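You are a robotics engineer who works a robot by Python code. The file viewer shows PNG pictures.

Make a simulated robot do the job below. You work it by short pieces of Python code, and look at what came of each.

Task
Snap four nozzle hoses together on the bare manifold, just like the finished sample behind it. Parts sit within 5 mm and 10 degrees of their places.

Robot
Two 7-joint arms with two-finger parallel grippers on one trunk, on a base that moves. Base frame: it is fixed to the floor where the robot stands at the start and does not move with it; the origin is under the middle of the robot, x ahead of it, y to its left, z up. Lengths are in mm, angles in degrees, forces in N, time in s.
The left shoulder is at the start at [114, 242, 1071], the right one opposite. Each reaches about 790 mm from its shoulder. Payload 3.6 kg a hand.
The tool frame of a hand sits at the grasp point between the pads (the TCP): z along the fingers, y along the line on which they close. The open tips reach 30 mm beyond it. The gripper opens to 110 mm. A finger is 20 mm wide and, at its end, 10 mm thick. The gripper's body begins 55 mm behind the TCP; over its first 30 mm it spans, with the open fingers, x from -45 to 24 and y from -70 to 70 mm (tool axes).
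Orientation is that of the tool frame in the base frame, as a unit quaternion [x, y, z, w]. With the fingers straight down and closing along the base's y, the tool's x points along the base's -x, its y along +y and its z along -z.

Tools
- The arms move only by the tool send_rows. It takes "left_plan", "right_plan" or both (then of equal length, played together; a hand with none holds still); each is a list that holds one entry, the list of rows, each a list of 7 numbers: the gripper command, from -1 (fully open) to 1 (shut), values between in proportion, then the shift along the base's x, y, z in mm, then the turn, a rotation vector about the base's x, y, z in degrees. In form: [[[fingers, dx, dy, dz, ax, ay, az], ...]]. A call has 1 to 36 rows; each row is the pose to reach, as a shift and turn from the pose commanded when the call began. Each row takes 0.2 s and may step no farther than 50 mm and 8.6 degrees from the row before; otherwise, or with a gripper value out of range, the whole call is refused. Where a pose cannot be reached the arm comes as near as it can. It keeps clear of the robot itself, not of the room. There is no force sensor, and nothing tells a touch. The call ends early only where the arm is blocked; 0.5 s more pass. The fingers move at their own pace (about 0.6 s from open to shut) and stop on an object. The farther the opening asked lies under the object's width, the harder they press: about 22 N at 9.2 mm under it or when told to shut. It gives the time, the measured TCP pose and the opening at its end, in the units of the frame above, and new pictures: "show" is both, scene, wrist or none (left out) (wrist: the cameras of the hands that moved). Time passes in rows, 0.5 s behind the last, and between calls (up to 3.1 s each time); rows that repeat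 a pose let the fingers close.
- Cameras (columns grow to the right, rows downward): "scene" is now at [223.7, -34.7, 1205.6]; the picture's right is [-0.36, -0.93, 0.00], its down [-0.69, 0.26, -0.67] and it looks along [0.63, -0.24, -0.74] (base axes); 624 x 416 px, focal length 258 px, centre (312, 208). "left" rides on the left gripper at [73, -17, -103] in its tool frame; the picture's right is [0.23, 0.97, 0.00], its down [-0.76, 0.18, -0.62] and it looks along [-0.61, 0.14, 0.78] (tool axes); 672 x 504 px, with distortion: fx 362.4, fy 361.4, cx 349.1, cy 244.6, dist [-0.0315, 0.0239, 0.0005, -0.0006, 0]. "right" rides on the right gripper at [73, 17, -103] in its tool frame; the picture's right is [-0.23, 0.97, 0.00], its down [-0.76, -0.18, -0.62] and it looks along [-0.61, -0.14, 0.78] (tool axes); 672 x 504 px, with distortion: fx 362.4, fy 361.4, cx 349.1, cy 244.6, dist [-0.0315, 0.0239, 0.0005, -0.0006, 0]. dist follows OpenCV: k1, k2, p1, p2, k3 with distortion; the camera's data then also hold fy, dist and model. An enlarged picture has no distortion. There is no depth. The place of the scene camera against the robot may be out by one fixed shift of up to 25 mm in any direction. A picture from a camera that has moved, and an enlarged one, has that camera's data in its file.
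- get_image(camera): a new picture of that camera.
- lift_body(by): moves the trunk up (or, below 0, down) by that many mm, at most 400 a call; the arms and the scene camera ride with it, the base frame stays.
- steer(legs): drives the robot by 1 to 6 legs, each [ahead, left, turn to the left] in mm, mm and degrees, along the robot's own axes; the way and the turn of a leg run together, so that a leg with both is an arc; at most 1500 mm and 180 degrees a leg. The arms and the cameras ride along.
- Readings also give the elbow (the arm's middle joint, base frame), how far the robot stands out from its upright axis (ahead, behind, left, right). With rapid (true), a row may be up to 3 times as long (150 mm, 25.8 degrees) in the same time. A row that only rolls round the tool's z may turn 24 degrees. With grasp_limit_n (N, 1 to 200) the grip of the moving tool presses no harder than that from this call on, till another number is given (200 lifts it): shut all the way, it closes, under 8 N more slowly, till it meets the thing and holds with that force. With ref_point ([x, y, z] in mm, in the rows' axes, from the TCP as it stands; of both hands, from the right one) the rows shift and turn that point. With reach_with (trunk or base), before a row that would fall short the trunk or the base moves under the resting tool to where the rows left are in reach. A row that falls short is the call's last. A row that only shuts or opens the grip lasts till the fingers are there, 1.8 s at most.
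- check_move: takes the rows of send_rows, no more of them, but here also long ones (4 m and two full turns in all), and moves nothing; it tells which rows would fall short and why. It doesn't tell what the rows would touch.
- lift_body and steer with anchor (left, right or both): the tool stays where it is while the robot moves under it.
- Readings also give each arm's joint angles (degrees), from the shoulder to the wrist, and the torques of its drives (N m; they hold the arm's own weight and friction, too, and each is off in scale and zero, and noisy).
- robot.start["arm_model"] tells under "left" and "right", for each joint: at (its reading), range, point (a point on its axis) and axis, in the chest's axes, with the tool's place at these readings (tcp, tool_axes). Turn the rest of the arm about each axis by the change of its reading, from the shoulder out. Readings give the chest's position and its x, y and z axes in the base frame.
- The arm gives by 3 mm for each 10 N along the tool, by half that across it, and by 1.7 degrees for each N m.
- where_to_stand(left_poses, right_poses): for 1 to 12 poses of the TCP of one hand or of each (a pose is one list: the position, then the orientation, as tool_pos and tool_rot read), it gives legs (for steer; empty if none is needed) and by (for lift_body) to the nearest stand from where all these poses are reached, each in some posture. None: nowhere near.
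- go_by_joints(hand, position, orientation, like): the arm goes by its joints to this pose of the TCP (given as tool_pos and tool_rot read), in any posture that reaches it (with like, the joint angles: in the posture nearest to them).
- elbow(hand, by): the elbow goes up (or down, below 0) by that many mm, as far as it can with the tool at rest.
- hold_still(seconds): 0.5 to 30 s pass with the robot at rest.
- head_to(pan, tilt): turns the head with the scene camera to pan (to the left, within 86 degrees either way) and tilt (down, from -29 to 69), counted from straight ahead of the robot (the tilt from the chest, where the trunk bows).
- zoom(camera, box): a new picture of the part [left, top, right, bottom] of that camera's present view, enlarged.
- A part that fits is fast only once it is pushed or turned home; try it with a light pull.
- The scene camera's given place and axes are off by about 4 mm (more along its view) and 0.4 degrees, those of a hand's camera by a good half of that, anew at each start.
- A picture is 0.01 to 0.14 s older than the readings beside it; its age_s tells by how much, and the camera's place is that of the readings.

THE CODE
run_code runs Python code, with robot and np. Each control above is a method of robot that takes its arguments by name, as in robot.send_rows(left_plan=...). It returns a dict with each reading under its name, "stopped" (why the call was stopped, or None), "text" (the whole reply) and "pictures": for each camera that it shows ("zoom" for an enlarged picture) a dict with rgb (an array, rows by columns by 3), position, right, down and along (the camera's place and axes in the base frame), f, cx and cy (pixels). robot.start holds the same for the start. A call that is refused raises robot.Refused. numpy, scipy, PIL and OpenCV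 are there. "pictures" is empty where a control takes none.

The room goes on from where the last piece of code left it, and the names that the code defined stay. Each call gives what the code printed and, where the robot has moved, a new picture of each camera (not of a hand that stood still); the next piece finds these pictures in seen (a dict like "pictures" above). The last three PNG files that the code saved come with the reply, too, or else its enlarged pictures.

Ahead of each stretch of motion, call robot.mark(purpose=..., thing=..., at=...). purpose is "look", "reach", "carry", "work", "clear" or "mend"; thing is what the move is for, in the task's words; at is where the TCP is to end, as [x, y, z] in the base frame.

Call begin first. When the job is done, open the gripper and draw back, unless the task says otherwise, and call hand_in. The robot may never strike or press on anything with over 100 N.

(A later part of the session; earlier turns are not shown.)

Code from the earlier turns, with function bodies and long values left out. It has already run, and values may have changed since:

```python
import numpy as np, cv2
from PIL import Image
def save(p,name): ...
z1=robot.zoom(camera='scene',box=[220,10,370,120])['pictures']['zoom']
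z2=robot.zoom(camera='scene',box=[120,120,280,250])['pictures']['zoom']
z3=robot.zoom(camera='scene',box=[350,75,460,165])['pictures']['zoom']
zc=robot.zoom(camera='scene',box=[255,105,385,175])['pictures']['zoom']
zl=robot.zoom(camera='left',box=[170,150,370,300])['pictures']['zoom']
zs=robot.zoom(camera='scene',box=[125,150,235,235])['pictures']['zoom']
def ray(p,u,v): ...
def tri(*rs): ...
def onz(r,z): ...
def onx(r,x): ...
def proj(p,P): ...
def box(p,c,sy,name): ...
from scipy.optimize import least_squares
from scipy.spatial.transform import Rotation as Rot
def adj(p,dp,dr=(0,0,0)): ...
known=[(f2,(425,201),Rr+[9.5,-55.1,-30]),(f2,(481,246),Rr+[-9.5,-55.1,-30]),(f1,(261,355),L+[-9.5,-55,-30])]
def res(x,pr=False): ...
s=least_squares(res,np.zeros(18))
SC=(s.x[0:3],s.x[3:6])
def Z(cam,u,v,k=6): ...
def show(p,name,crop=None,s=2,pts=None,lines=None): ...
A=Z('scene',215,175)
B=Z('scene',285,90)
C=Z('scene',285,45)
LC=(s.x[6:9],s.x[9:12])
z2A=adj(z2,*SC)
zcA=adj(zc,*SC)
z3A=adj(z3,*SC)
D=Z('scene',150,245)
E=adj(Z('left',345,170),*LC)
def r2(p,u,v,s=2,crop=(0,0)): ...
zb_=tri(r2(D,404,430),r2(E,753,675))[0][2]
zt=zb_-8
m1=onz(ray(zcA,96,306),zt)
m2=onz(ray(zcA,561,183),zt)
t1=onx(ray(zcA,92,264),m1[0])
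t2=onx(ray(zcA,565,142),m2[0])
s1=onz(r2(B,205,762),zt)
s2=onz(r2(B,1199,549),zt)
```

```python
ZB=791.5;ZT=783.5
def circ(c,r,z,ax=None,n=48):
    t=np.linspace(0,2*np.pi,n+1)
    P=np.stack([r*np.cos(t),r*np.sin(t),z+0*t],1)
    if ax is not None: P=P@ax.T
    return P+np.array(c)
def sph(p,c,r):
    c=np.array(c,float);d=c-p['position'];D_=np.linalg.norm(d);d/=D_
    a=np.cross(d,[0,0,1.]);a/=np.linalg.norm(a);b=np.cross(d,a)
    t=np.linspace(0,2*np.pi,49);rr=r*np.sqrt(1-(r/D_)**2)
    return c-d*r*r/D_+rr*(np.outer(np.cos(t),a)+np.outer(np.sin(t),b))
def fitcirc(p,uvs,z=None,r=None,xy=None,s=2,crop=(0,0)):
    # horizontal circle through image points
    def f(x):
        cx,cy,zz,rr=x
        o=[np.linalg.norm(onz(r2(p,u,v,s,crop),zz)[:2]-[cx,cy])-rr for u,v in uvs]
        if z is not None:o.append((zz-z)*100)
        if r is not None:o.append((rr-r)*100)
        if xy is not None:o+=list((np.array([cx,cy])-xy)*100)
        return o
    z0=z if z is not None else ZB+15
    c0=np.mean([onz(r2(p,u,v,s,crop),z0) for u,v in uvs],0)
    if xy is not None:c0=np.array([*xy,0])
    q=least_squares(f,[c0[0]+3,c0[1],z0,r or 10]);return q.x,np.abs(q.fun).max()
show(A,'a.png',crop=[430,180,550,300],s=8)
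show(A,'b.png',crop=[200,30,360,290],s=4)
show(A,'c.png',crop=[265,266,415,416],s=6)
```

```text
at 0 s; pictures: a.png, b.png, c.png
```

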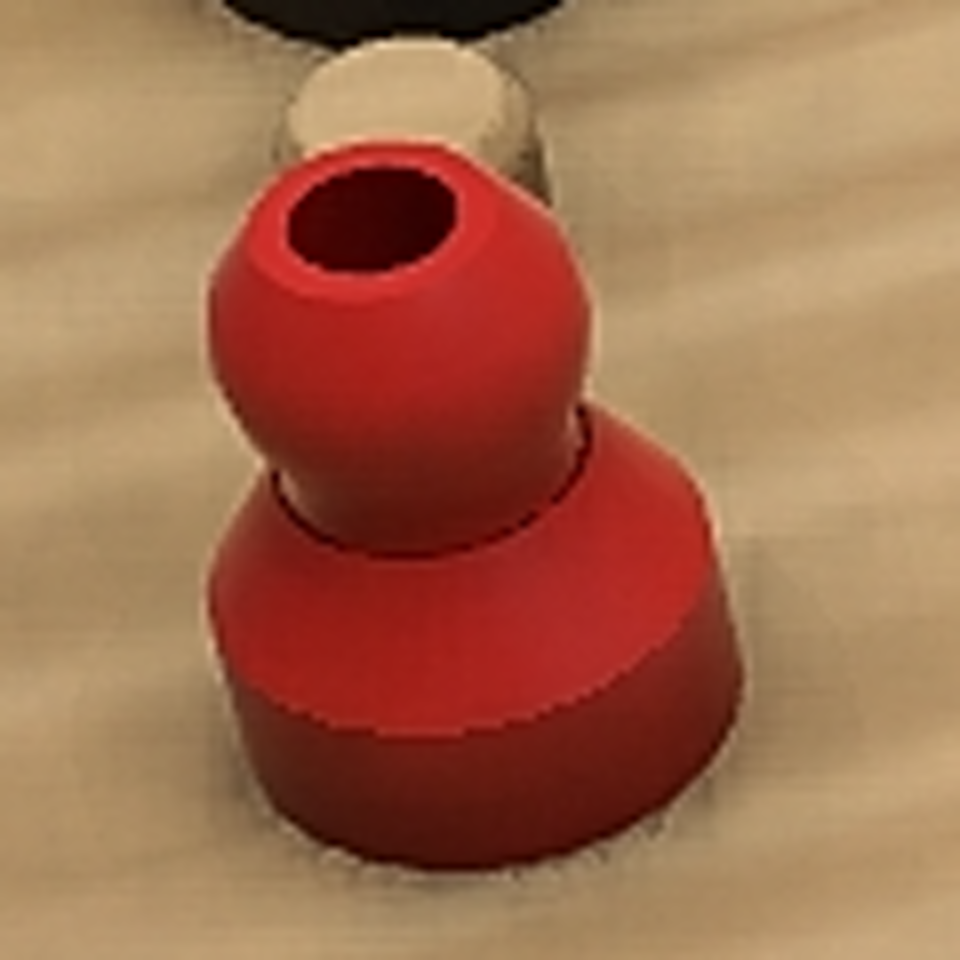

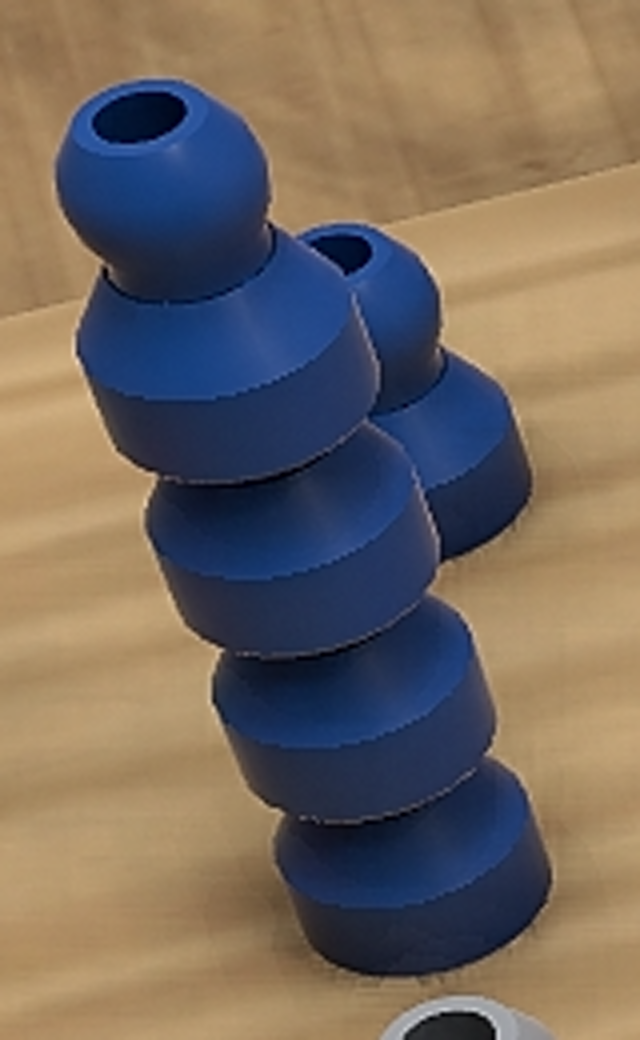

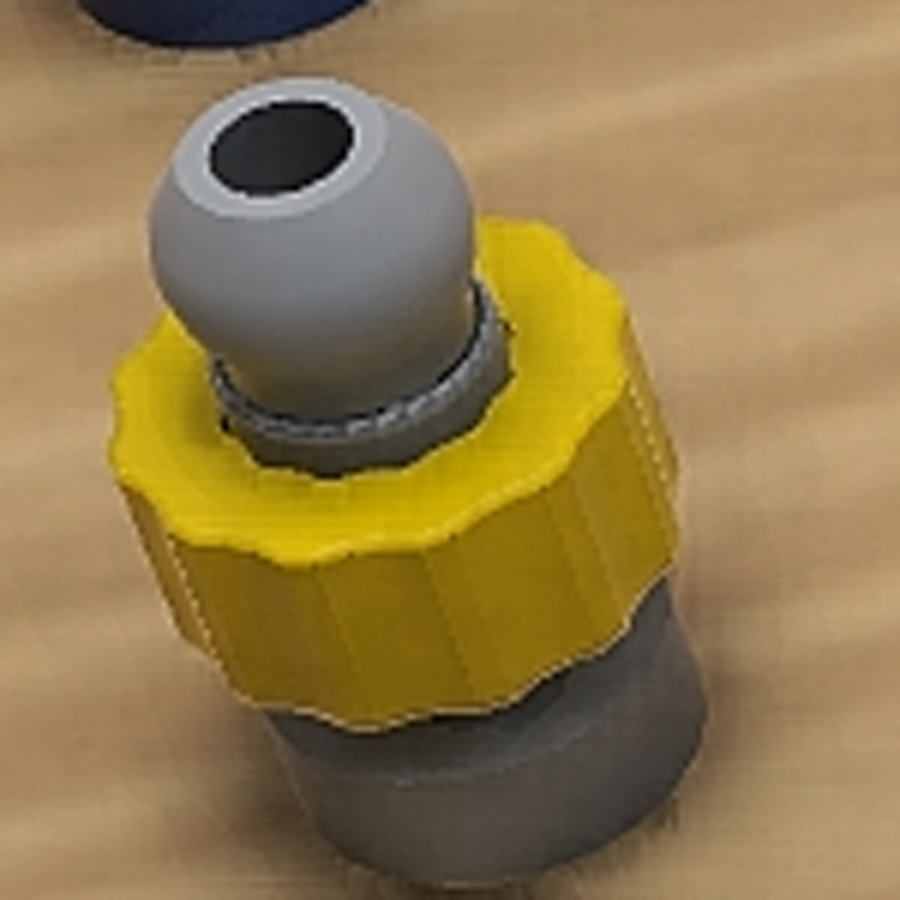

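```python
k=dict(s=8,crop=(430,180))
b,e=fitcirc(A,[(270,770),(340,840),(450,870),(600,840),(700,765),(742,690)],z=ZB,**k);print('base',b,e)
print('shoulder',fitcirc(A,[(208,600),(250,690),(410,735),(560,705),(680,620),(712,530)],xy=b[:2],**k))
print('neck',fitcirc(A,[(272,480),(310,530),(410,558),(520,530),(590,440)],xy=b[:2],**k))
print('hole',fitcirc(A,[(287,225),(360,272),(458,210),(385,165)],xy=b[:2],**k))
print('top',fitcirc(A,[(247,230),(355,302),(495,205),(390,140)],xy=b[:2],**k))
def fitball(p,uvs,xy,**k):
    def f(x):
        c=np.array([*xy,x[0]]);o=[]
        for u,v in uvs:
            a,d=r2(p,u,v,**k);o.append(np.linalg.norm(np.cross(c-a,d))-x[1])
        return o
    q=least_squares(f,[ZB+24,8]);return q.x,np.abs(q.fun).max()
print('ball',fitball(A,[(208,320),(593,320),(240,420),(555,215),(230,240)],b[:2],**k))
k=dict(s=4,crop=(200,30))
b,e=fitcirc(A,[(302,930),(340,960),(410,975),(490,953),(535,915),(552,875)],z=ZB,**k);print('base',b,e)
print(fitcirc(A,[(274,850),(305,895),(385,910),(470,885),(527,820)],xy=b[:2],**k))
print(fitcirc(A,[(212,690),(245,733),(320,748),(410,722),(470,650)],xy=b[:2],**k))
print(fitcirc(A,[(145,520),(180,565),(255,578),(350,552),(415,485)],xy=b[:2],**k))
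print(fitcirc(A,[(76,345),(110,388),(185,401),(290,372),(352,300)],xy=b[:2],**k))
print('hole',fitcirc(A,[(93,123),(135,144),(187,110),(145,91)],xy=b[:2],**k))
k=dict(s=6,crop=(265,266))
b,e=fitcirc(A,[(325,835),(380,872),(470,887),(600,845),(680,780),(708,715)],z=ZB,**k);print('valve base',b,e)
print('ring top',fitcirc(A,[(112,460),(175,535),(305,565),(440,545),(565,470),(630,375),(618,290)],xy=b[:2],**k))
print('ring bot',fitcirc(A,[(245,705),(365,730),(505,705),(620,635),(680,545)],xy=b[:2],**k))
print('hole',fitcirc(A,[(210,160),(275,198),(355,137),(290,100)],xy=b[:2],**k))
```

```text
base [690.32 -42.35 791.5   11.23] 0.2636616642004448
shoulder (array([690.32, -42.35, 800.74,  11.88]), np.float64(0.4811930826349027))
neck (array([690.32, -42.35, 807.75,   7.43]), np.float64(0.31480612639591854))
hole (array([ 690.32,  -42.35, 1194.7 ,  466.79]), np.float64(2.9558577807620168e-12))
top (array([ 690.32,  -42.35, 1194.7 ,  466.79]), np.float64(6.252776074688882e-13))
ball (array([815.54,   8.66]), np.float64(0.16031211220288633))
base [724.26  23.36 791.5   11.76] 0.3985225107059023
(array([724.26,  23.36, 799.89,  11.87]), np.float64(0.22268495697177926))
(array([724.26,  23.36, 819.9 ,  11.72]), np.float64(0.25676839955490927))
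(array([724.26,  23.36, 807.93,  39.82]), np.float64(9.188359870828322))
(array([724.26,  23.36, 859.65,  11.86]), np.float64(0.16832331868345207))
hole (array([ 724.26,   23.36, 1194.7 ,  503.28]), np.float64(2.8421709430404007e-13))
valve base [644.99  17.64 791.5   11.77] 0.23729267013015054
ring top (array([644.99,  17.64, 821.04,  14.52]), np.float64(0.12710637771558453))
ring bot (array([644.99,  17.64, 807.72,  14.53]), np.float64(0.24989320218586286))
hole (array([644.99,  17.64, 839.38,   3.96]), np.float64(0.0784301993527654))
at 0 s; pictures: none, as the robot has not moved
```

```python
# top-hole centres in the first zooms
parts0={'Vr':(z2A,(113,134),48),'G':(z2A,(249,149),31),'B4':(z2A,(320,96),91),'B1':(z2A,(346,114),31),'K3':(z2A,(407,39),71),'K1':(z2A,(444,121),31),
'R':(z2A,(449,175),31),'Vy':(z2A,(360,219),48),'K2':(z2A,(242,250),51),'W':(z2A,(149,287),31),
'B3':(z3A,(253,96),71),'B2':(z3A,(331,107),51),'Vw':(z3A,(323,184),48)}
P0={n:onz(ray(p,*uv),ZB+h) for n,(p,uv,h) in parts0.items()}
for n in P0:print(n,P0[n])
# ports: centre line of the manifold
for uv in [(139,185),(266,155),(388,125),(501,98)]:
    o,d=ray(zcA,*uv);n=np.array([297.2,19.5,0]);n/=np.linalg.norm(n);t=((m1+21*n-o)@n)/(d@n);print(o+t*d)
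M0=Z('scene',297,140);M1=Z('scene',350,130)
show(M0,'a.png');show(M1,'b.png')
q=[0,1,0,0]
print(robot.where_to_stand(left_poses=[[795,165,825]+q,[640,145,825]+q,[805,-395,860]+q,[805,-395,1040]+q,[790,-165,1060]+q],right_poses=[[860,-700,825]+q,[680,-740,825]+q,[790,-165,860]+q,[790,-165,1060]+q])['text'])
```

```text
Vr [793.95 167.77 839.5 ]
G [768.34  85.28 822.5 ]
B4 [721.86  22.41 882.5 ]
B1 [786.98  16.09 822.5 ]
K3 [806.23 -41.09 862.5 ]
K1 [752.69 -50.97 822.5 ]
R [689.82 -43.05 822.5 ]
Vy [645.73  17.46 839.5 ]
K2 [639.2   86.14 842.5 ]
W [649.19 146.13 822.5 ]
B3 [ 840.18 -512.95  862.5 ]
B2 [ 845.38 -581.31  842.5 ]
Vw [ 764.71 -520.09  839.5 ]
[ 789.88 -168.61  836.28]
[ 794.7  -242.05  836.14]
[ 799.62 -317.09  836.73]
[ 804.47 -390.91  836.8 ]
legs: [[300.0, -375.0, 0.0], [0.0, 0.0, 15.0]]
by: 0.0
at 0 s; pictures: scene, a.png, b.png
```

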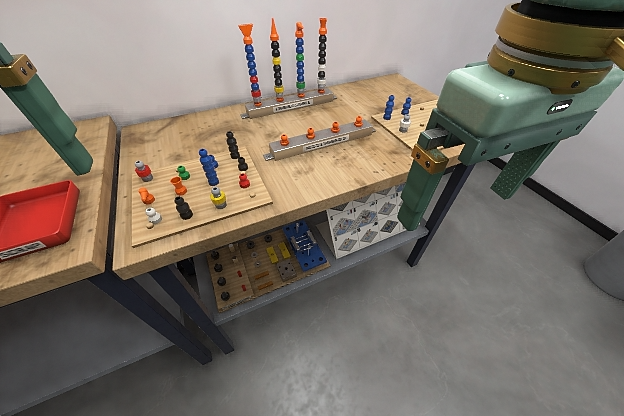

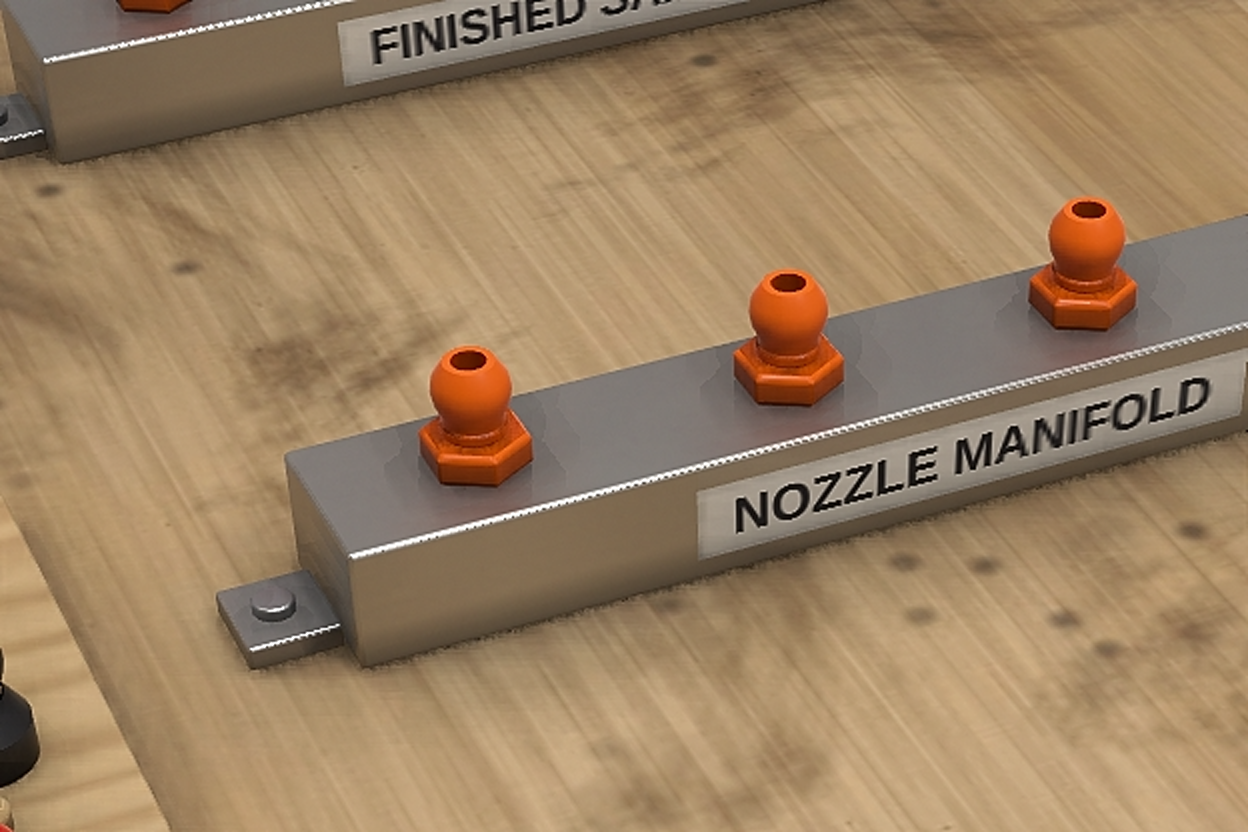

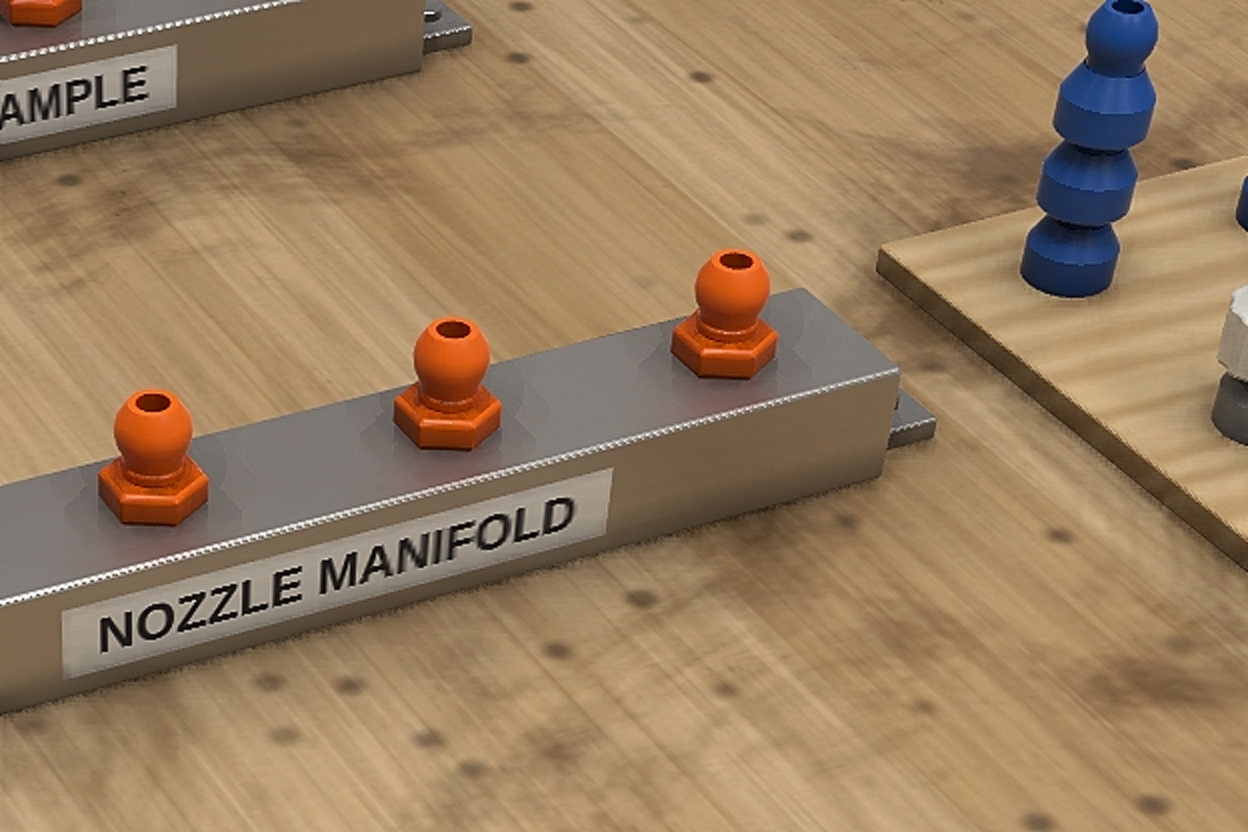

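```python
AM=robot.start['arm_model']
def fk(h,q):
    m=AM[h];R=np.eye(3);t=np.zeros(3);pts=[]
    for i in range(7):
        a=np.array(m['axis'][i]);a/=np.linalg.norm(a);p=np.array(m['point'][i])
        pts.append(R@p+t)
        Ri=Rot.from_rotvec(a*np.radians(q[i]-m['at'][i])).as_matrix()
        t=R@(p-Ri@p)+t;R=R@Ri
    return R@np.array(m['tcp'])+t,R@np.array(m['tool_axes']).T,np.array(pts)
def Rz(a):return Rot.from_euler('z',a,degrees=True).as_matrix()
R0=Rot.from_quat([0,1,0,0]).as_matrix()
def ik(h,P,R,cp,cR,q0):
    Pc=cR.T@(np.array(P)-cp);Rc=cR.T@R
    rg=np.array(AM[h]['range'])
    def f(q):
        p,r,_=fk(h,q)
        return np.r_[p-Pc,Rot.from_matrix(r@Rc.T).as_rotvec()*200,(q-q0)*0.003]
    o=least_squares(f,np.clip(q0,rg[:,0]+2.1,rg[:,1]-2.1),bounds=(rg[:,0]+2,rg[:,1]-2),max_nfev=60)
    return o.x,np.linalg.norm(o.fun[:6])
cp0=np.array(robot.start['chest position']);cR0=np.array(robot.start['chest axes']).T
np.set_printoptions(precision=1,suppress=True,linewidth=160)
for st in [(290,-315,3.9)]:
    cp=Rz(st[2])@cp0+[st[0],st[1],0];cR=Rz(st[2])@cR0
    for h,Ps in [('left',[(794,168,825),(640,146,825),(690,-43,825),(806,-41,825),(790,-168,855),(805,-391,855),(805,-391,1050),(790,-168,1050)]),('right',[(860,-720,825),(690,-740,825),(765,-520,825),(805,-391,855),(795,-242,935),(790,-168,1050)])]:
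        for P in Ps:
            q,e=ik(h,P,Rz(3.9)@R0,cp,cR,np.array(AM[h]['at']));print(h,P,q,round(e,1),cR@fk(h,q)[2][3]+cp)
```

```text
left (794, 168, 825) [ 110.4   66.9 -107.4   87.6  120.2  -92.5   47.8] 0.0 [ 515.7  218.9 1076.2]
left (640, 146, 825) [ 124.3   94.2 -119.6  123.6  113.1  -98.5   60.3] 0.0 [ 372.   246.3 1058.8]
left (690, -43, 825) [ 109.3   60.2 -106.7  129.5  111.2  -93.9   97.8] 0.0 [ 548.1  201.9 1075.8]
left (806, -41, 825) [ 107.8   47.1 -103.6  101.8  117.2  -93.4   82.5] 0.0 [ 604.7  158.3 1074.8]
left (790, -168, 855) [ 110.7   30.5 -101.6  103.7  121.6  -96.2  101.7] 0.0 [ 659.4   86.  1092.3]
left (805, -391, 855) [ 112.2  -10.5 -105.    68.   130.3  -92.8  103.9] 0.0 [ 691.9 -130.3 1100.3]
left (805, -391, 1050) [ 132.2  -12.3  -96.5   56.8  157.2 -115.9  107.3] 0.0 [ 660.1 -143.  1203.7]
left (790, -168, 1050) [ 134.    28.2  -97.6   95.   153.9 -115.5  104.3] 0.0 [ 632.6   72.7 1206.7]
right (860, -720, 825) [ 135.8   58.6 -145.    93.5  -99.2   70.5 -170. ] 23.3 [ 600.9 -794.8 1140.4]
right (690, -740, 825) [  11.8  112.6  -24.4  123.5 -101.8   64.2 -170. ] 0.0 [ 472.5 -838.4 1178.6]
right (765, -520, 825) [  95.1   55.7  -88.9  119.9 -131.5  104.6 -148.5] 0.0 [ 632.1 -776.2 1036.8]
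right (805, -391, 855) [  99.8   30.8  -87.9  103.5 -130.4  110.1 -143. ] 0.0 [ 709.5 -664.3 1045.4]
right (795, -242, 935) [ 110.     4.5  -86.1   83.1 -124.8  116.4 -139.9] 0.0 [ 730.4 -523.  1099. ]
right (790, -168, 1050) [ 125.6  -12.8  -85.3   55.9 -117.8  125.9 -153.3] 0.0 [ 690.4 -432.5 1177.3]
at 0 s; pictures: none, as the robot has not moved
```

```python
robot.mark(purpose='reach',thing='bare manifold and the hose parts',at=[737,-134,1083])
r=robot.steer(legs=[[280,-325,3.9]]);print(r['text'])
robot.mark(purpose='look',thing='bare manifold and the hose parts',at=list(r['left_tool_pos']))
r=robot.head_to(pan=0,tilt=47.5);print(r['text'])
print({a:b for a,b in r['pictures']['scene'].items() if a!='rgb'})
```

```text
time_s: 4.3
left_tool_pos: [729.8, -144.0, 1083.9]
left_tool_rot: [-0.031, 1.0, 0.0, 0.0]
left_width: 110.0
left_joint angles: [142.2, 37.0, -98.0, 105.7, 162.1, -118.5, 108.5]
left_joint torques: [10.58, -0.39, 5.6, -2.66, 0.03, 0.16, 0.06]
left_elbow: [588.0, 106.0, 1230.8]
right_tool_pos: [634.4, -532.7, 1030.0]
right_tool_rot: [-0.03, 1.0, 0.0, -0.001]
right_width: 110.2
right_joint angles: [122.1, 61.0, -71.3, 138.1, -107.8, 132.9, -146.3]
right_joint torques: [9.15, -2.14, 4.11, -2.76, -0.04, -0.06, 0.06]
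right_elbow: [591.9, -805.9, 1131.6]
trunk travel left (down, up): [-189.0, 574.0]
robot x, y, heading: [281.1, -324.6, 3.8]
stands out: [513.0, 310.0, 472.0, 568.0]
chest position: [376.3, -316.1, 1075.1]
chest axes: [[0.9628, 0.0583, -0.264], [-0.0606, 0.9982, -0.0003], [0.2635, 0.0163, 0.9645]]
head pan, tilt: [-20.9, 47.5]
time_s: 5.5
left_tool_pos: [730.2, -144.3, 1083.6]
left_tool_rot: [-0.031, 1.0, 0.0, 0.0]
left_width: 110.0
left_joint angles: [142.2, 37.0, -98.0, 105.8, 162.1, -118.5, 108.5]
left_joint torques: [11.18, -0.84, 5.74, -2.88, 0.11, 0.05, 0.09]
left_elbow: [588.0, 106.0, 1230.8]
right_tool_pos: [634.8, -532.9, 1029.6]
right_tool_rot: [-0.03, 1.0, 0.0, -0.002]
right_width: 110.2
right_joint angles: [122.1, 61.0, -71.3, 138.1, -107.8, 132.9, -146.3]
right_joint torques: [9.24, -1.84, 4.04, -3.15, 0.05, -0.06, -0.06]
right_elbow: [591.2, -803.9, 1131.8]
trunk travel left (down, up): [-189.0, 574.0]
robot x, y, heading: [280.9, -324.5, 3.8]
stands out: [513.0, 310.0, 471.0, 568.0]
chest position: [376.7, -316.3, 1075.0]
chest axes: [[0.9626, 0.0583, -0.2646], [-0.0605, 0.9982, 0.0], [0.2641, 0.016, 0.9644]]
head pan, tilt: [0.0, 47.5]
{'position': array([ 511.9, -308.2, 1205.6]), 'right': array([ 0.1, -1. ,  0. ]), 'down': array([-0.7, -0. , -0.7]), 'along': array([ 0.7,  0. , -0.7]), 'f': 258.4, 'cx': 312.0, 'cy': 208.0, 'age_s': 0.04}
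at 6 s; pictures: scene, right, left
```

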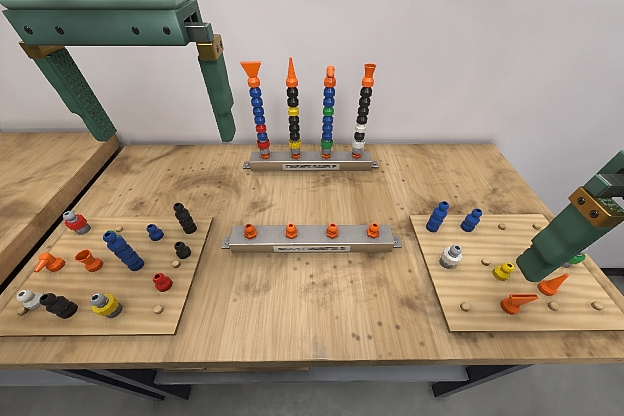

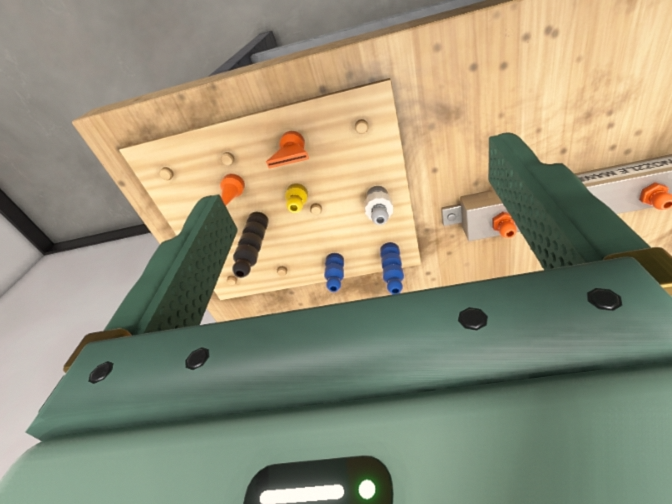

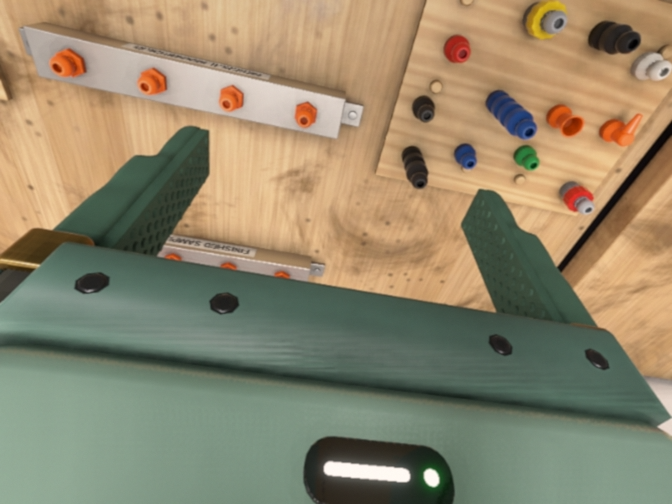

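```python
np.set_printoptions(precision=2,suppress=True,linewidth=160)
CAL={'scene':np.r_[0,5.6,-10.9,0,0,0.],'left':np.zeros(6),'right':np.zeros(6)}
def cal(p,cam,x=None):
    x=CAL[cam] if x is None else x
    M=np.array([p['right'],p['down'],p['along']],float).T
    U,_,Vt=np.linalg.svd(M);M=U@Vt
    q=dict(p);q['raw']=p;q['cam']=cam
    q['position']=np.array(p['position'],float)+(x[:3] if cam=='scene' else M@x[:3])
    M=M@Rot.from_rotvec(np.radians(x[3:6])).as_matrix()
    q['right'],q['down'],q['along']=M.T
    return q
cur={}
def refresh(*cams):
    for c in cams or ('scene','left','right'): cur[c]=robot.get_image(camera=c)['pictures'][c]
def ZP(cam,P,k=6):
    u,v=proj(cal(cur[cam],cam),P)
    W,H=(624,416) if cam=='scene' else (672,504)
    w,h=W/k,H/k
    u=min(max(u,w/2),W-w/2);v=min(max(v,h/2),H-h/2)
    return cal(robot.zoom(camera=cam,box=[u-w/2,v-h/2,u+w/2,v+h/2])['pictures']['zoom'],cam)
def hole(p,P,tol=6.0,r=3.9):
    # dark ellipse with a lighter rim near the projection of P
    g=cv2.GaussianBlur(p['rgb'].astype(np.float32).max(2),(0,0),0.8);g=np.log(g+12)
    c=proj(p,P);sc=p['f']/np.linalg.norm(np.array(P)-p['position'])
    ei=proj(p,circ(P,r-0.7,0,n=32)[:-1])-c;eo=proj(p,circ(P,r+0.8,0,n=32)[:-1])-c
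    def sco(U,V):
        mi=lambda e:cv2.remap(g,(U[:,None]+e[None,:,0]).astype(np.float32),(V[:,None]+e[None,:,1]).astype(np.float32),cv2.INTER_LINEAR,borderMode=cv2.BORDER_REPLICATE)
        d=mi(eo)-mi(ei);return np.mean(np.minimum(d,np.median(d,1,keepdims=True)*1.5+0.02),1)
    n=tol*sc;st=max(1,n/40)
    U,V=[a.ravel() for a in np.meshgrid(np.arange(-n,n,st)+c[0],np.arange(-n,n,st)+c[1])]
    S=sco(U,V);i=S.argmax();u,v=U[i],V[i]
    U,V=[a.ravel() for a in np.meshgrid(np.arange(-1.2,1.2,.05)*sc+u,np.arange(-1.2,1.2,.05)*sc+v)]
    S=sco(U,V);w=np.maximum(S-0.85*S.max(),0)+1e-12
    return np.array([U@w,V@w])/w.sum(),S.max()
def tile(p,P,uv=None,txt='',half=16,size=160):
    c=proj(p,P) if uv is None else uv;sc=p['f']/np.linalg.norm(np.array(P)-p['position']);k=size/(2*half*sc)
    M=np.array([[k,0,size/2-k*c[0]],[0,k,size/2-k*c[1]]])
    im=cv2.warpAffine(p['rgb'],M,(size,size),flags=cv2.INTER_CUBIC)
    im=(255*(im/255.)**0.7).astype(np.uint8)
    if uv is not None:
        e=proj(p,circ(P,3.9,0))-proj(p,P)
        cv2.polylines(im,[((e*k+size/2)*8).round().astype(np.int32)],True,(0,255,255),1,cv2.LINE_AA,3)
    cv2.putText(im,txt,(2,12),0,0.45,(255,255,255),1,cv2.LINE_AA);return im
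def mont(ts,name,n=8):
    ts=list(ts)
    n=min(n,len(ts))
    while len(ts)%n:ts.append(ts[0]*0)
    Image.fromarray(np.vstack([np.hstack(ts[i:i+n]) for i in range(0,len(ts),n)])).save(name)
refresh()
G0=dict(P0)
for i,P in enumerate([(789.9,-168.6),(794.7,-242),(799.6,-317),(804.5,-391)]):G0['p%d'%(i+1)]=np.array([*P,836.5])
rc=cal(cur['right'],'right')
G0['Y']=onz(ray(rc,293,208),822.5);G0['K4']=onz(ray(rc,240,271),882.5);print(G0['Y'],G0['K4'])
vis={'scene':[n for n in G0 if n not in('K4',)],'left':['p1','p2','p3','p4','Vr','G','B4','B1','K3','K1','R','Vy','K2','W'],'right':['p3','p4','B3','B2','Vw','Y','K4']}
OBS=[];ts=[]
for cam in vis:
    for n in vis[cam]:
        p=ZP(cam,G0[n]);uv,sc_=hole(p,G0[n],tol=8);OBS.append((cam,n,p['raw'],uv));ts.append(tile(p,G0[n],uv,f'{cam[0]} {n} {sc_:.2f}'))
mont(ts,'a.png')
```

```text
[ 748.11 -608.68  822.5 ] [ 771.36 -658.77  882.5 ]
at 6 s; pictures: a.png
```

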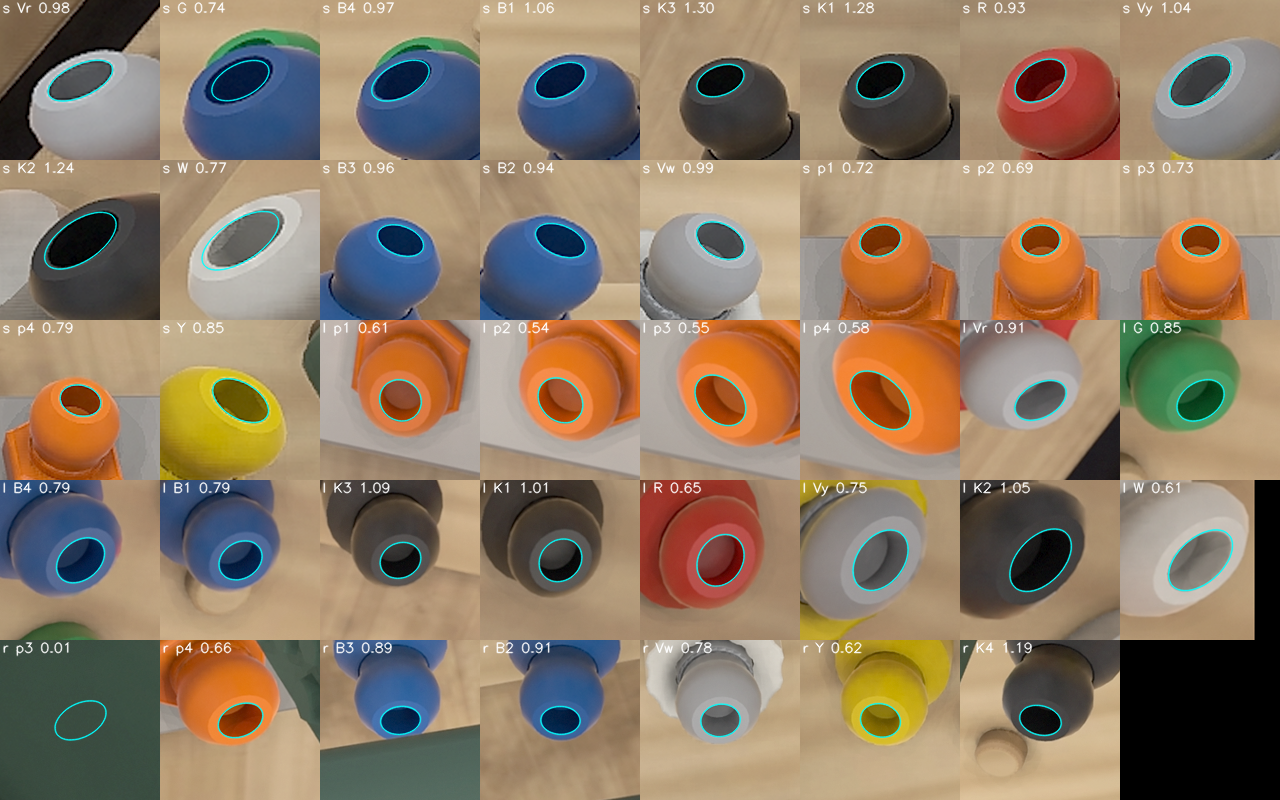

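```python
OBS=[o for o in OBS if (o[0],o[1]) not in (('scene','G'),('right','p3'))]
OBS0=[('scene0',n,z3 if p is z3A else z2,np.array(uv,float)) for n,(p,uv,h) in parts0.items()]+[('scene0','p%d'%(i+1),zc,np.array(uv,float)) for i,uv in enumerate([(139,185),(266,155),(388,125),(501,98)])]
HT={'Vr':48,'Vy':48,'Vw':48,'Vg':48,'G':31,'B4':91,'B1':31,'K3':71,'K1':31,'R':31,'K2':51,'W':31,'B3':71,'B2':51,'Y':31,'K4':91}
names=list(G0)
def perp(p,uv,P):
    o,d=ray(p,*uv);return (np.eye(3)-np.outer(d,d))@(P-o)
def bres(x,pr=False):
    C={'scene':x[0:6],'left':x[6:12],'right':x[12:18],'scene0':x[18:24]};zb,zp=x[24:26]
    P={n:x[26+3*i:29+3*i] for i,n in enumerate(names)};r=[]
    for cam,n,p,uv in OBS+OBS0:
        e=perp(cal(p,cam.rstrip('0'),C[cam]),uv,P[n]);r+=list(e/(0.5 if cam=='scene0' else 0.15))
        if pr and np.linalg.norm(e)>0.4:print(cam,n,e)
    for p,uv,Q in known:r+=list(perp(cal(p,'scene',C['scene0']),uv,Q)/1.0)
    for n in names:r.append((P[n][2]-(zb+HT[n] if n in HT else zp))/0.4)
    r+=list((C['scene'][:3]-C['scene0'][:3])/1.5)+list((C['scene'][3:]-C['scene0'][3:])/0.15)+list(C['scene'][3:]/0.3)
    for c in('left','right'):r+=list(C[c][:3]/1.5)+list(C[c][3:]/0.18)
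    return np.array(r)
x0=np.r_[CAL['scene'],np.zeros(12),CAL['scene'],791.5,836.5,np.concatenate([G0[n] for n in names])]
o=least_squares(bres,x0);bres(o.x,True);print(o.x[:24].reshape(-1,6),o.x[24:26],o.cost)
PT={n:o.x[26+3*i:29+3*i] for i,n in enumerate(names)}
for n in PT:print(n,PT[n])
CAL.update(scene=o.x[0:6].copy(),left=o.x[6:12].copy(),right=o.x[12:18].copy());ZB=o.x[24]
print(np.linalg.norm(PT['p1']-PT['p4'])/3)
RB=cal(robot.zoom(camera='right',box=[190,110,400,300])['pictures']['zoom'],'right')
RS=cal(robot.zoom(camera='scene',box=[480,230,620,325])['pictures']['zoom'],'scene')
LB=cal(robot.zoom(camera='left',box=[500,60,672,230])['pictures']['zoom'],'left')
show(RB,'a.png');show(RS,'b.png');show(LB,'c.png')
```

```text
scene0 B1 [0.   0.61 0.07]
scene0 K3 [0.14 0.4  0.22]
scene0 B3 [ 0.26  0.41 -0.12]
scene0 Vw [-0.41 -0.11 -0.47]
scene0 p1 [-0.13 -0.44 -0.04]
scene0 p2 [-0.14 -0.99  0.37]
[[  1.43   8.37 -12.04   0.15   0.04  -0.07]
 [  0.36   1.39  -0.36  -0.01  -0.06   0.  ]
 [ -0.98  -0.53  -0.4   -0.02  -0.04  -0.  ]
 [  0.59   6.46 -11.24   0.11   0.13  -0.13]] [788.36 834.8 ] 15.87114045870393
Vr [799.16 167.98 836.64]
G [774.02  84.79 819.28]
B4 [728.71  22.19 879.13]
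B1 [792.77  15.92 819.38]
K3 [813.22 -42.03 859.27]
K1 [757.4  -52.   819.38]
R [695.08 -43.88 819.27]
Vy [649.32  16.88 836.77]
K2 [644.25  86.46 839.2 ]
W [654.4  146.86 819.17]
B3 [ 846.   -518.87  859.19]
B2 [ 850.95 -588.28  839.18]
Vw [ 767.11 -524.57  836.84]
p1 [ 792.34 -170.77  834.89]
p2 [ 797.64 -245.33  834.73]
p3 [ 802.77 -319.92  834.8 ]
p4 [ 807.94 -394.46  834.79]
Y [ 749.28 -609.99  819.32]
K4 [ 776.39 -663.04  879.36]
74.74393278570277
at 6 s; pictures: a.png, b.png, c.png
```

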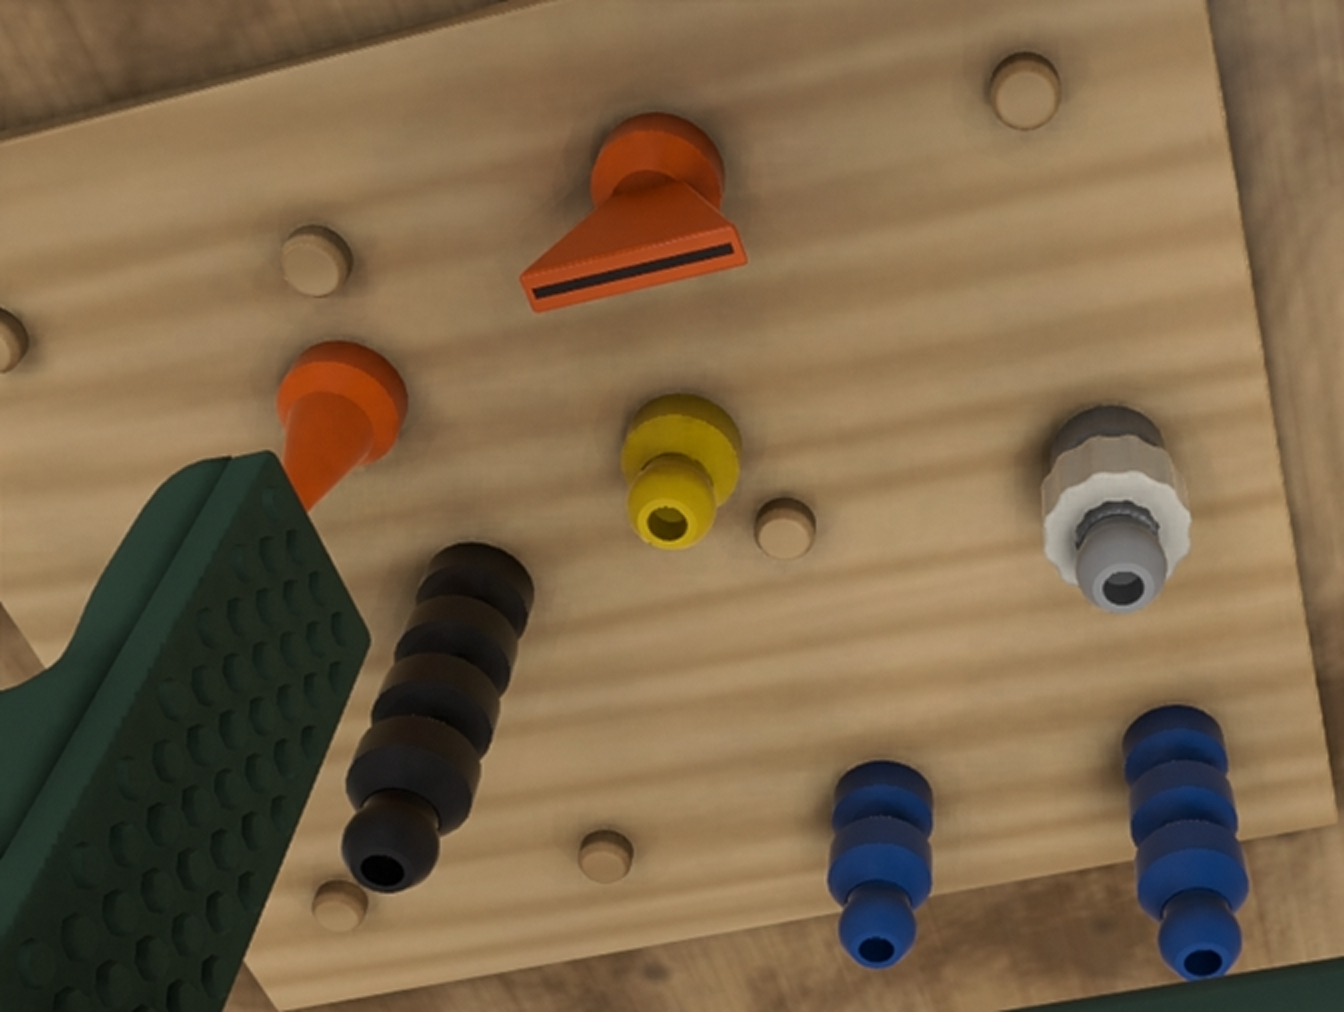

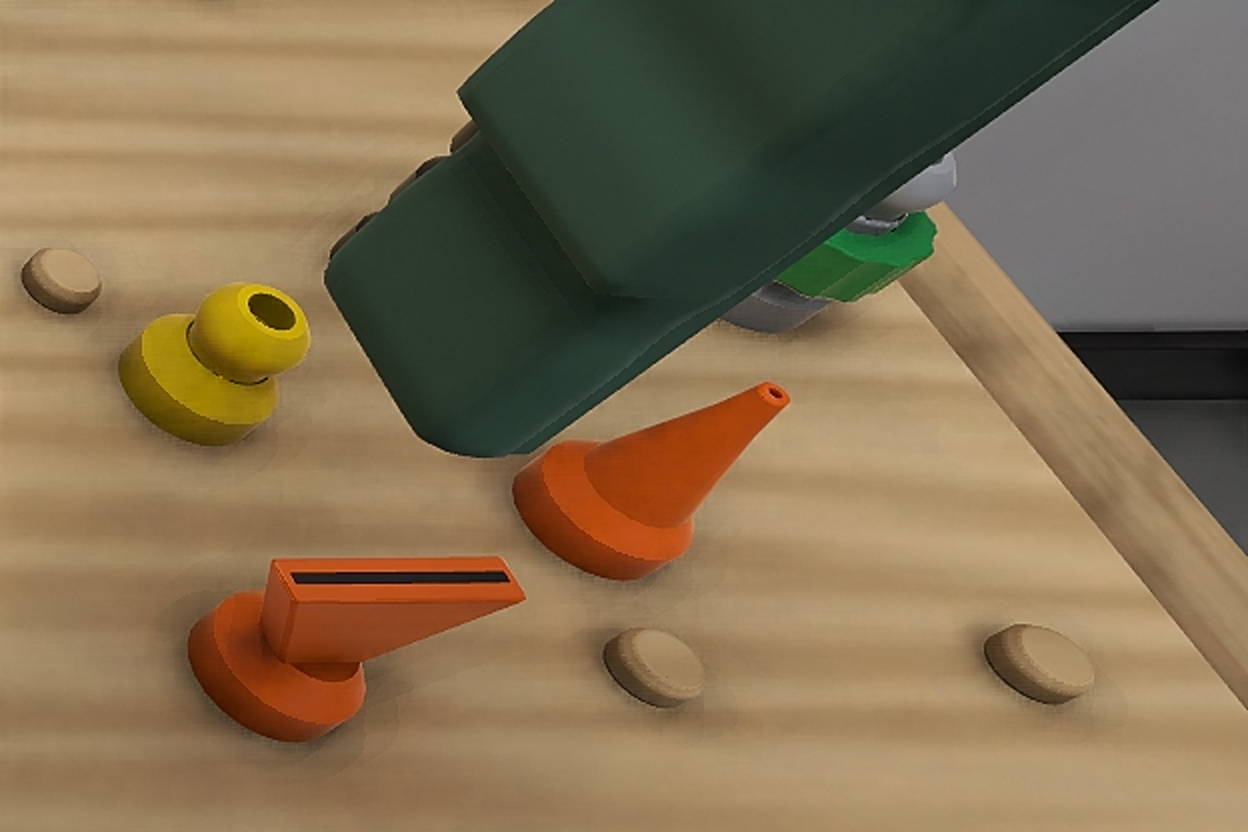

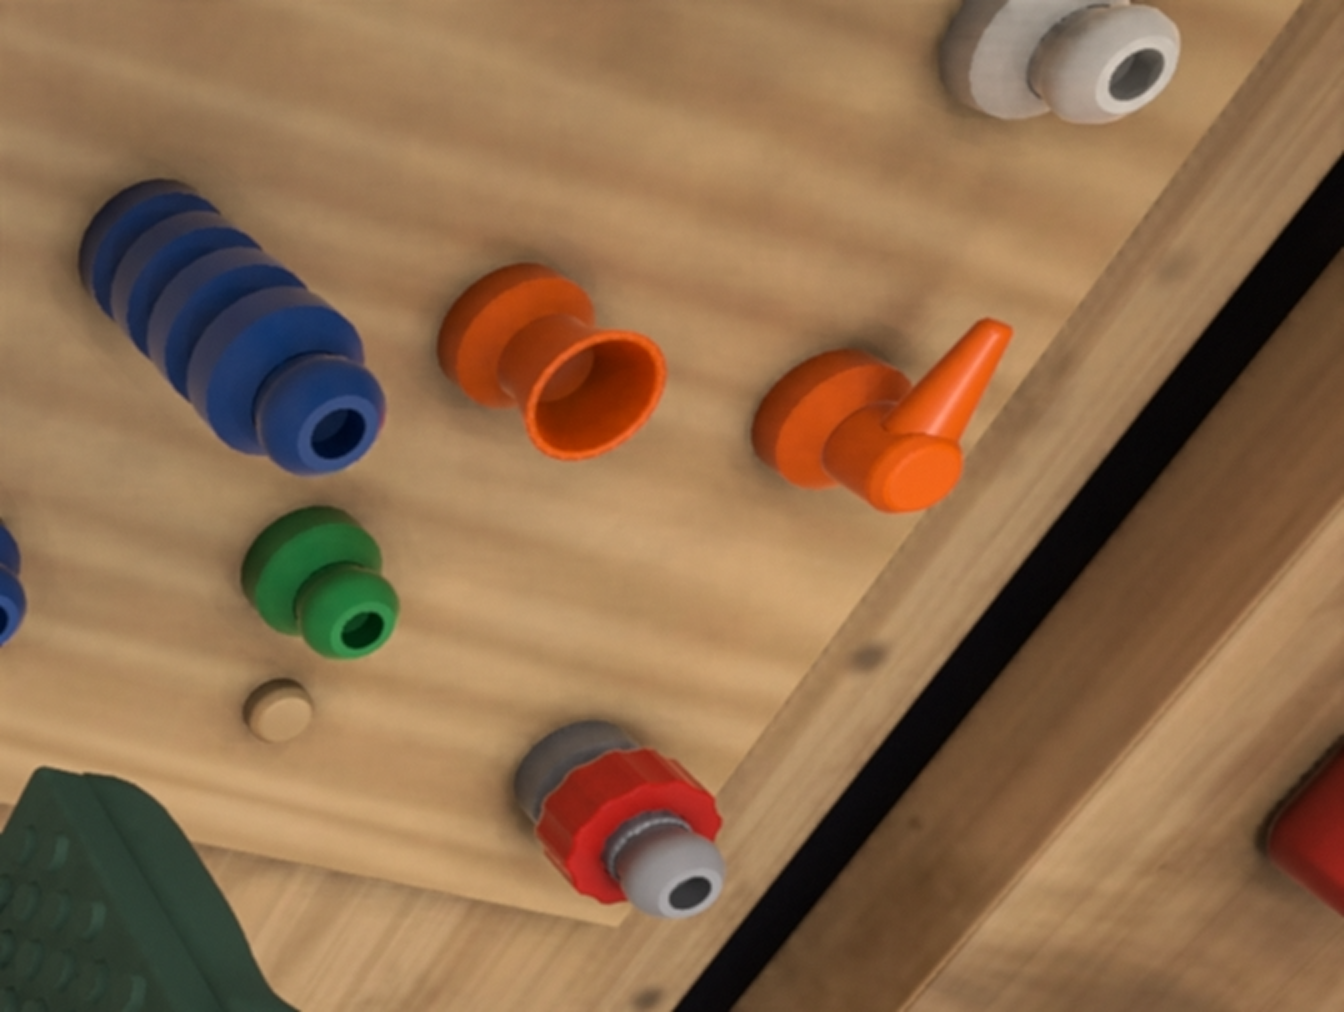

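```python
print('point',fitcirc(RS,[(513,490),(545,545),(620,580),(675,565)],z=ZB,r=11.9))
print('point',fitcirc(RB,[(290,370),(340,341),(390,362),(407,400)],z=ZB,r=11.9))
print('fan',fitcirc(RS,[(188,655),(220,712),(290,741),(345,725)],z=ZB,r=11.9))
print('fan',fitcirc(RB,[(598,150),(655,113),(705,133),(723,170)],z=ZB,r=11.9))
print('Vg',fitcirc(RS,[(725,320),(765,333),(800,325),(825,305)],z=ZB,r=11.9))
print('flare',fitcirc(LB,[(439,345),(465,290),(520,264),(565,275)],z=ZB,r=11.9))
print('n90',fitcirc(LB,[(753,430),(780,378),(840,350),(885,362)],z=ZB,r=11.9))
fa=tri(r2(RS,291,579),r2(RB,731,249));fb=tri(r2(RS,508,577),r2(RB,533,293));print(fa,fb,np.degrees(np.arctan2(*(fa[0]-fb[0])[[0,1]]*[-1,1])))
print('pegY',onz(r2(RB,785,532),ZB+6),'pegG',onz(r2(LB,280,712),ZB+6))
ST={h:dict(P=np.array(r[h+'_tool_pos']),R=Rot.from_quat(r[h+'_tool_rot']).as_matrix()) for h in('left','right')}
ims=[]
for h in('left','right'):
    for sy in(-1,1):
        T=lambda q:ST[h]['P']+np.array(q)@ST[h]['R'].T
        p=ZP(h,T([0,sy*55,25]));ims.append(show(p,None,s=1,lines=[T([[10,sy*55,0],[10,sy*55,30],[-10,sy*55,30],[-10,sy*55,0]])]))
mont(ims,'a.png',2)
```

```text
point (array([ 726.14, -675.48,  788.36,   11.9 ]), np.float64(1.4141701588749367))
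point (array([ 726.88, -674.46,  788.36,   11.9 ]), np.float64(0.19228852850977773))
fan (array([ 691.93, -600.25,  788.36,   11.9 ]), np.float64(1.1138618292861207))
fan (array([ 692.68, -599.93,  788.36,   11.9 ]), np.float64(0.17605174027108106))
Vg (array([ 781.26, -735.57,  788.36,   11.9 ]), np.float64(1.5841452950450048))
flare (array([722.65,  95.02, 788.36,  11.9 ]), np.float64(0.2886380901914567))
n90 (array([718.96, 162.64, 788.36,  11.9 ]), np.float64(0.34139025148451374))
(array([ 691.73, -582.18,  829.04]), [array([0.22, 0.02, 0.09]), array([-0.22, -0.02, -0.09])]) (array([ 693.45, -617.35,  830.36]), [array([0.07, 0.01, 0.03]), array([-0.07, -0.01, -0.03])]) 2.8054518521904175
pegY [ 770.59 -593.4   794.36] pegG [802.66  96.15 794.36]
at 6 s; pictures: a.png
```

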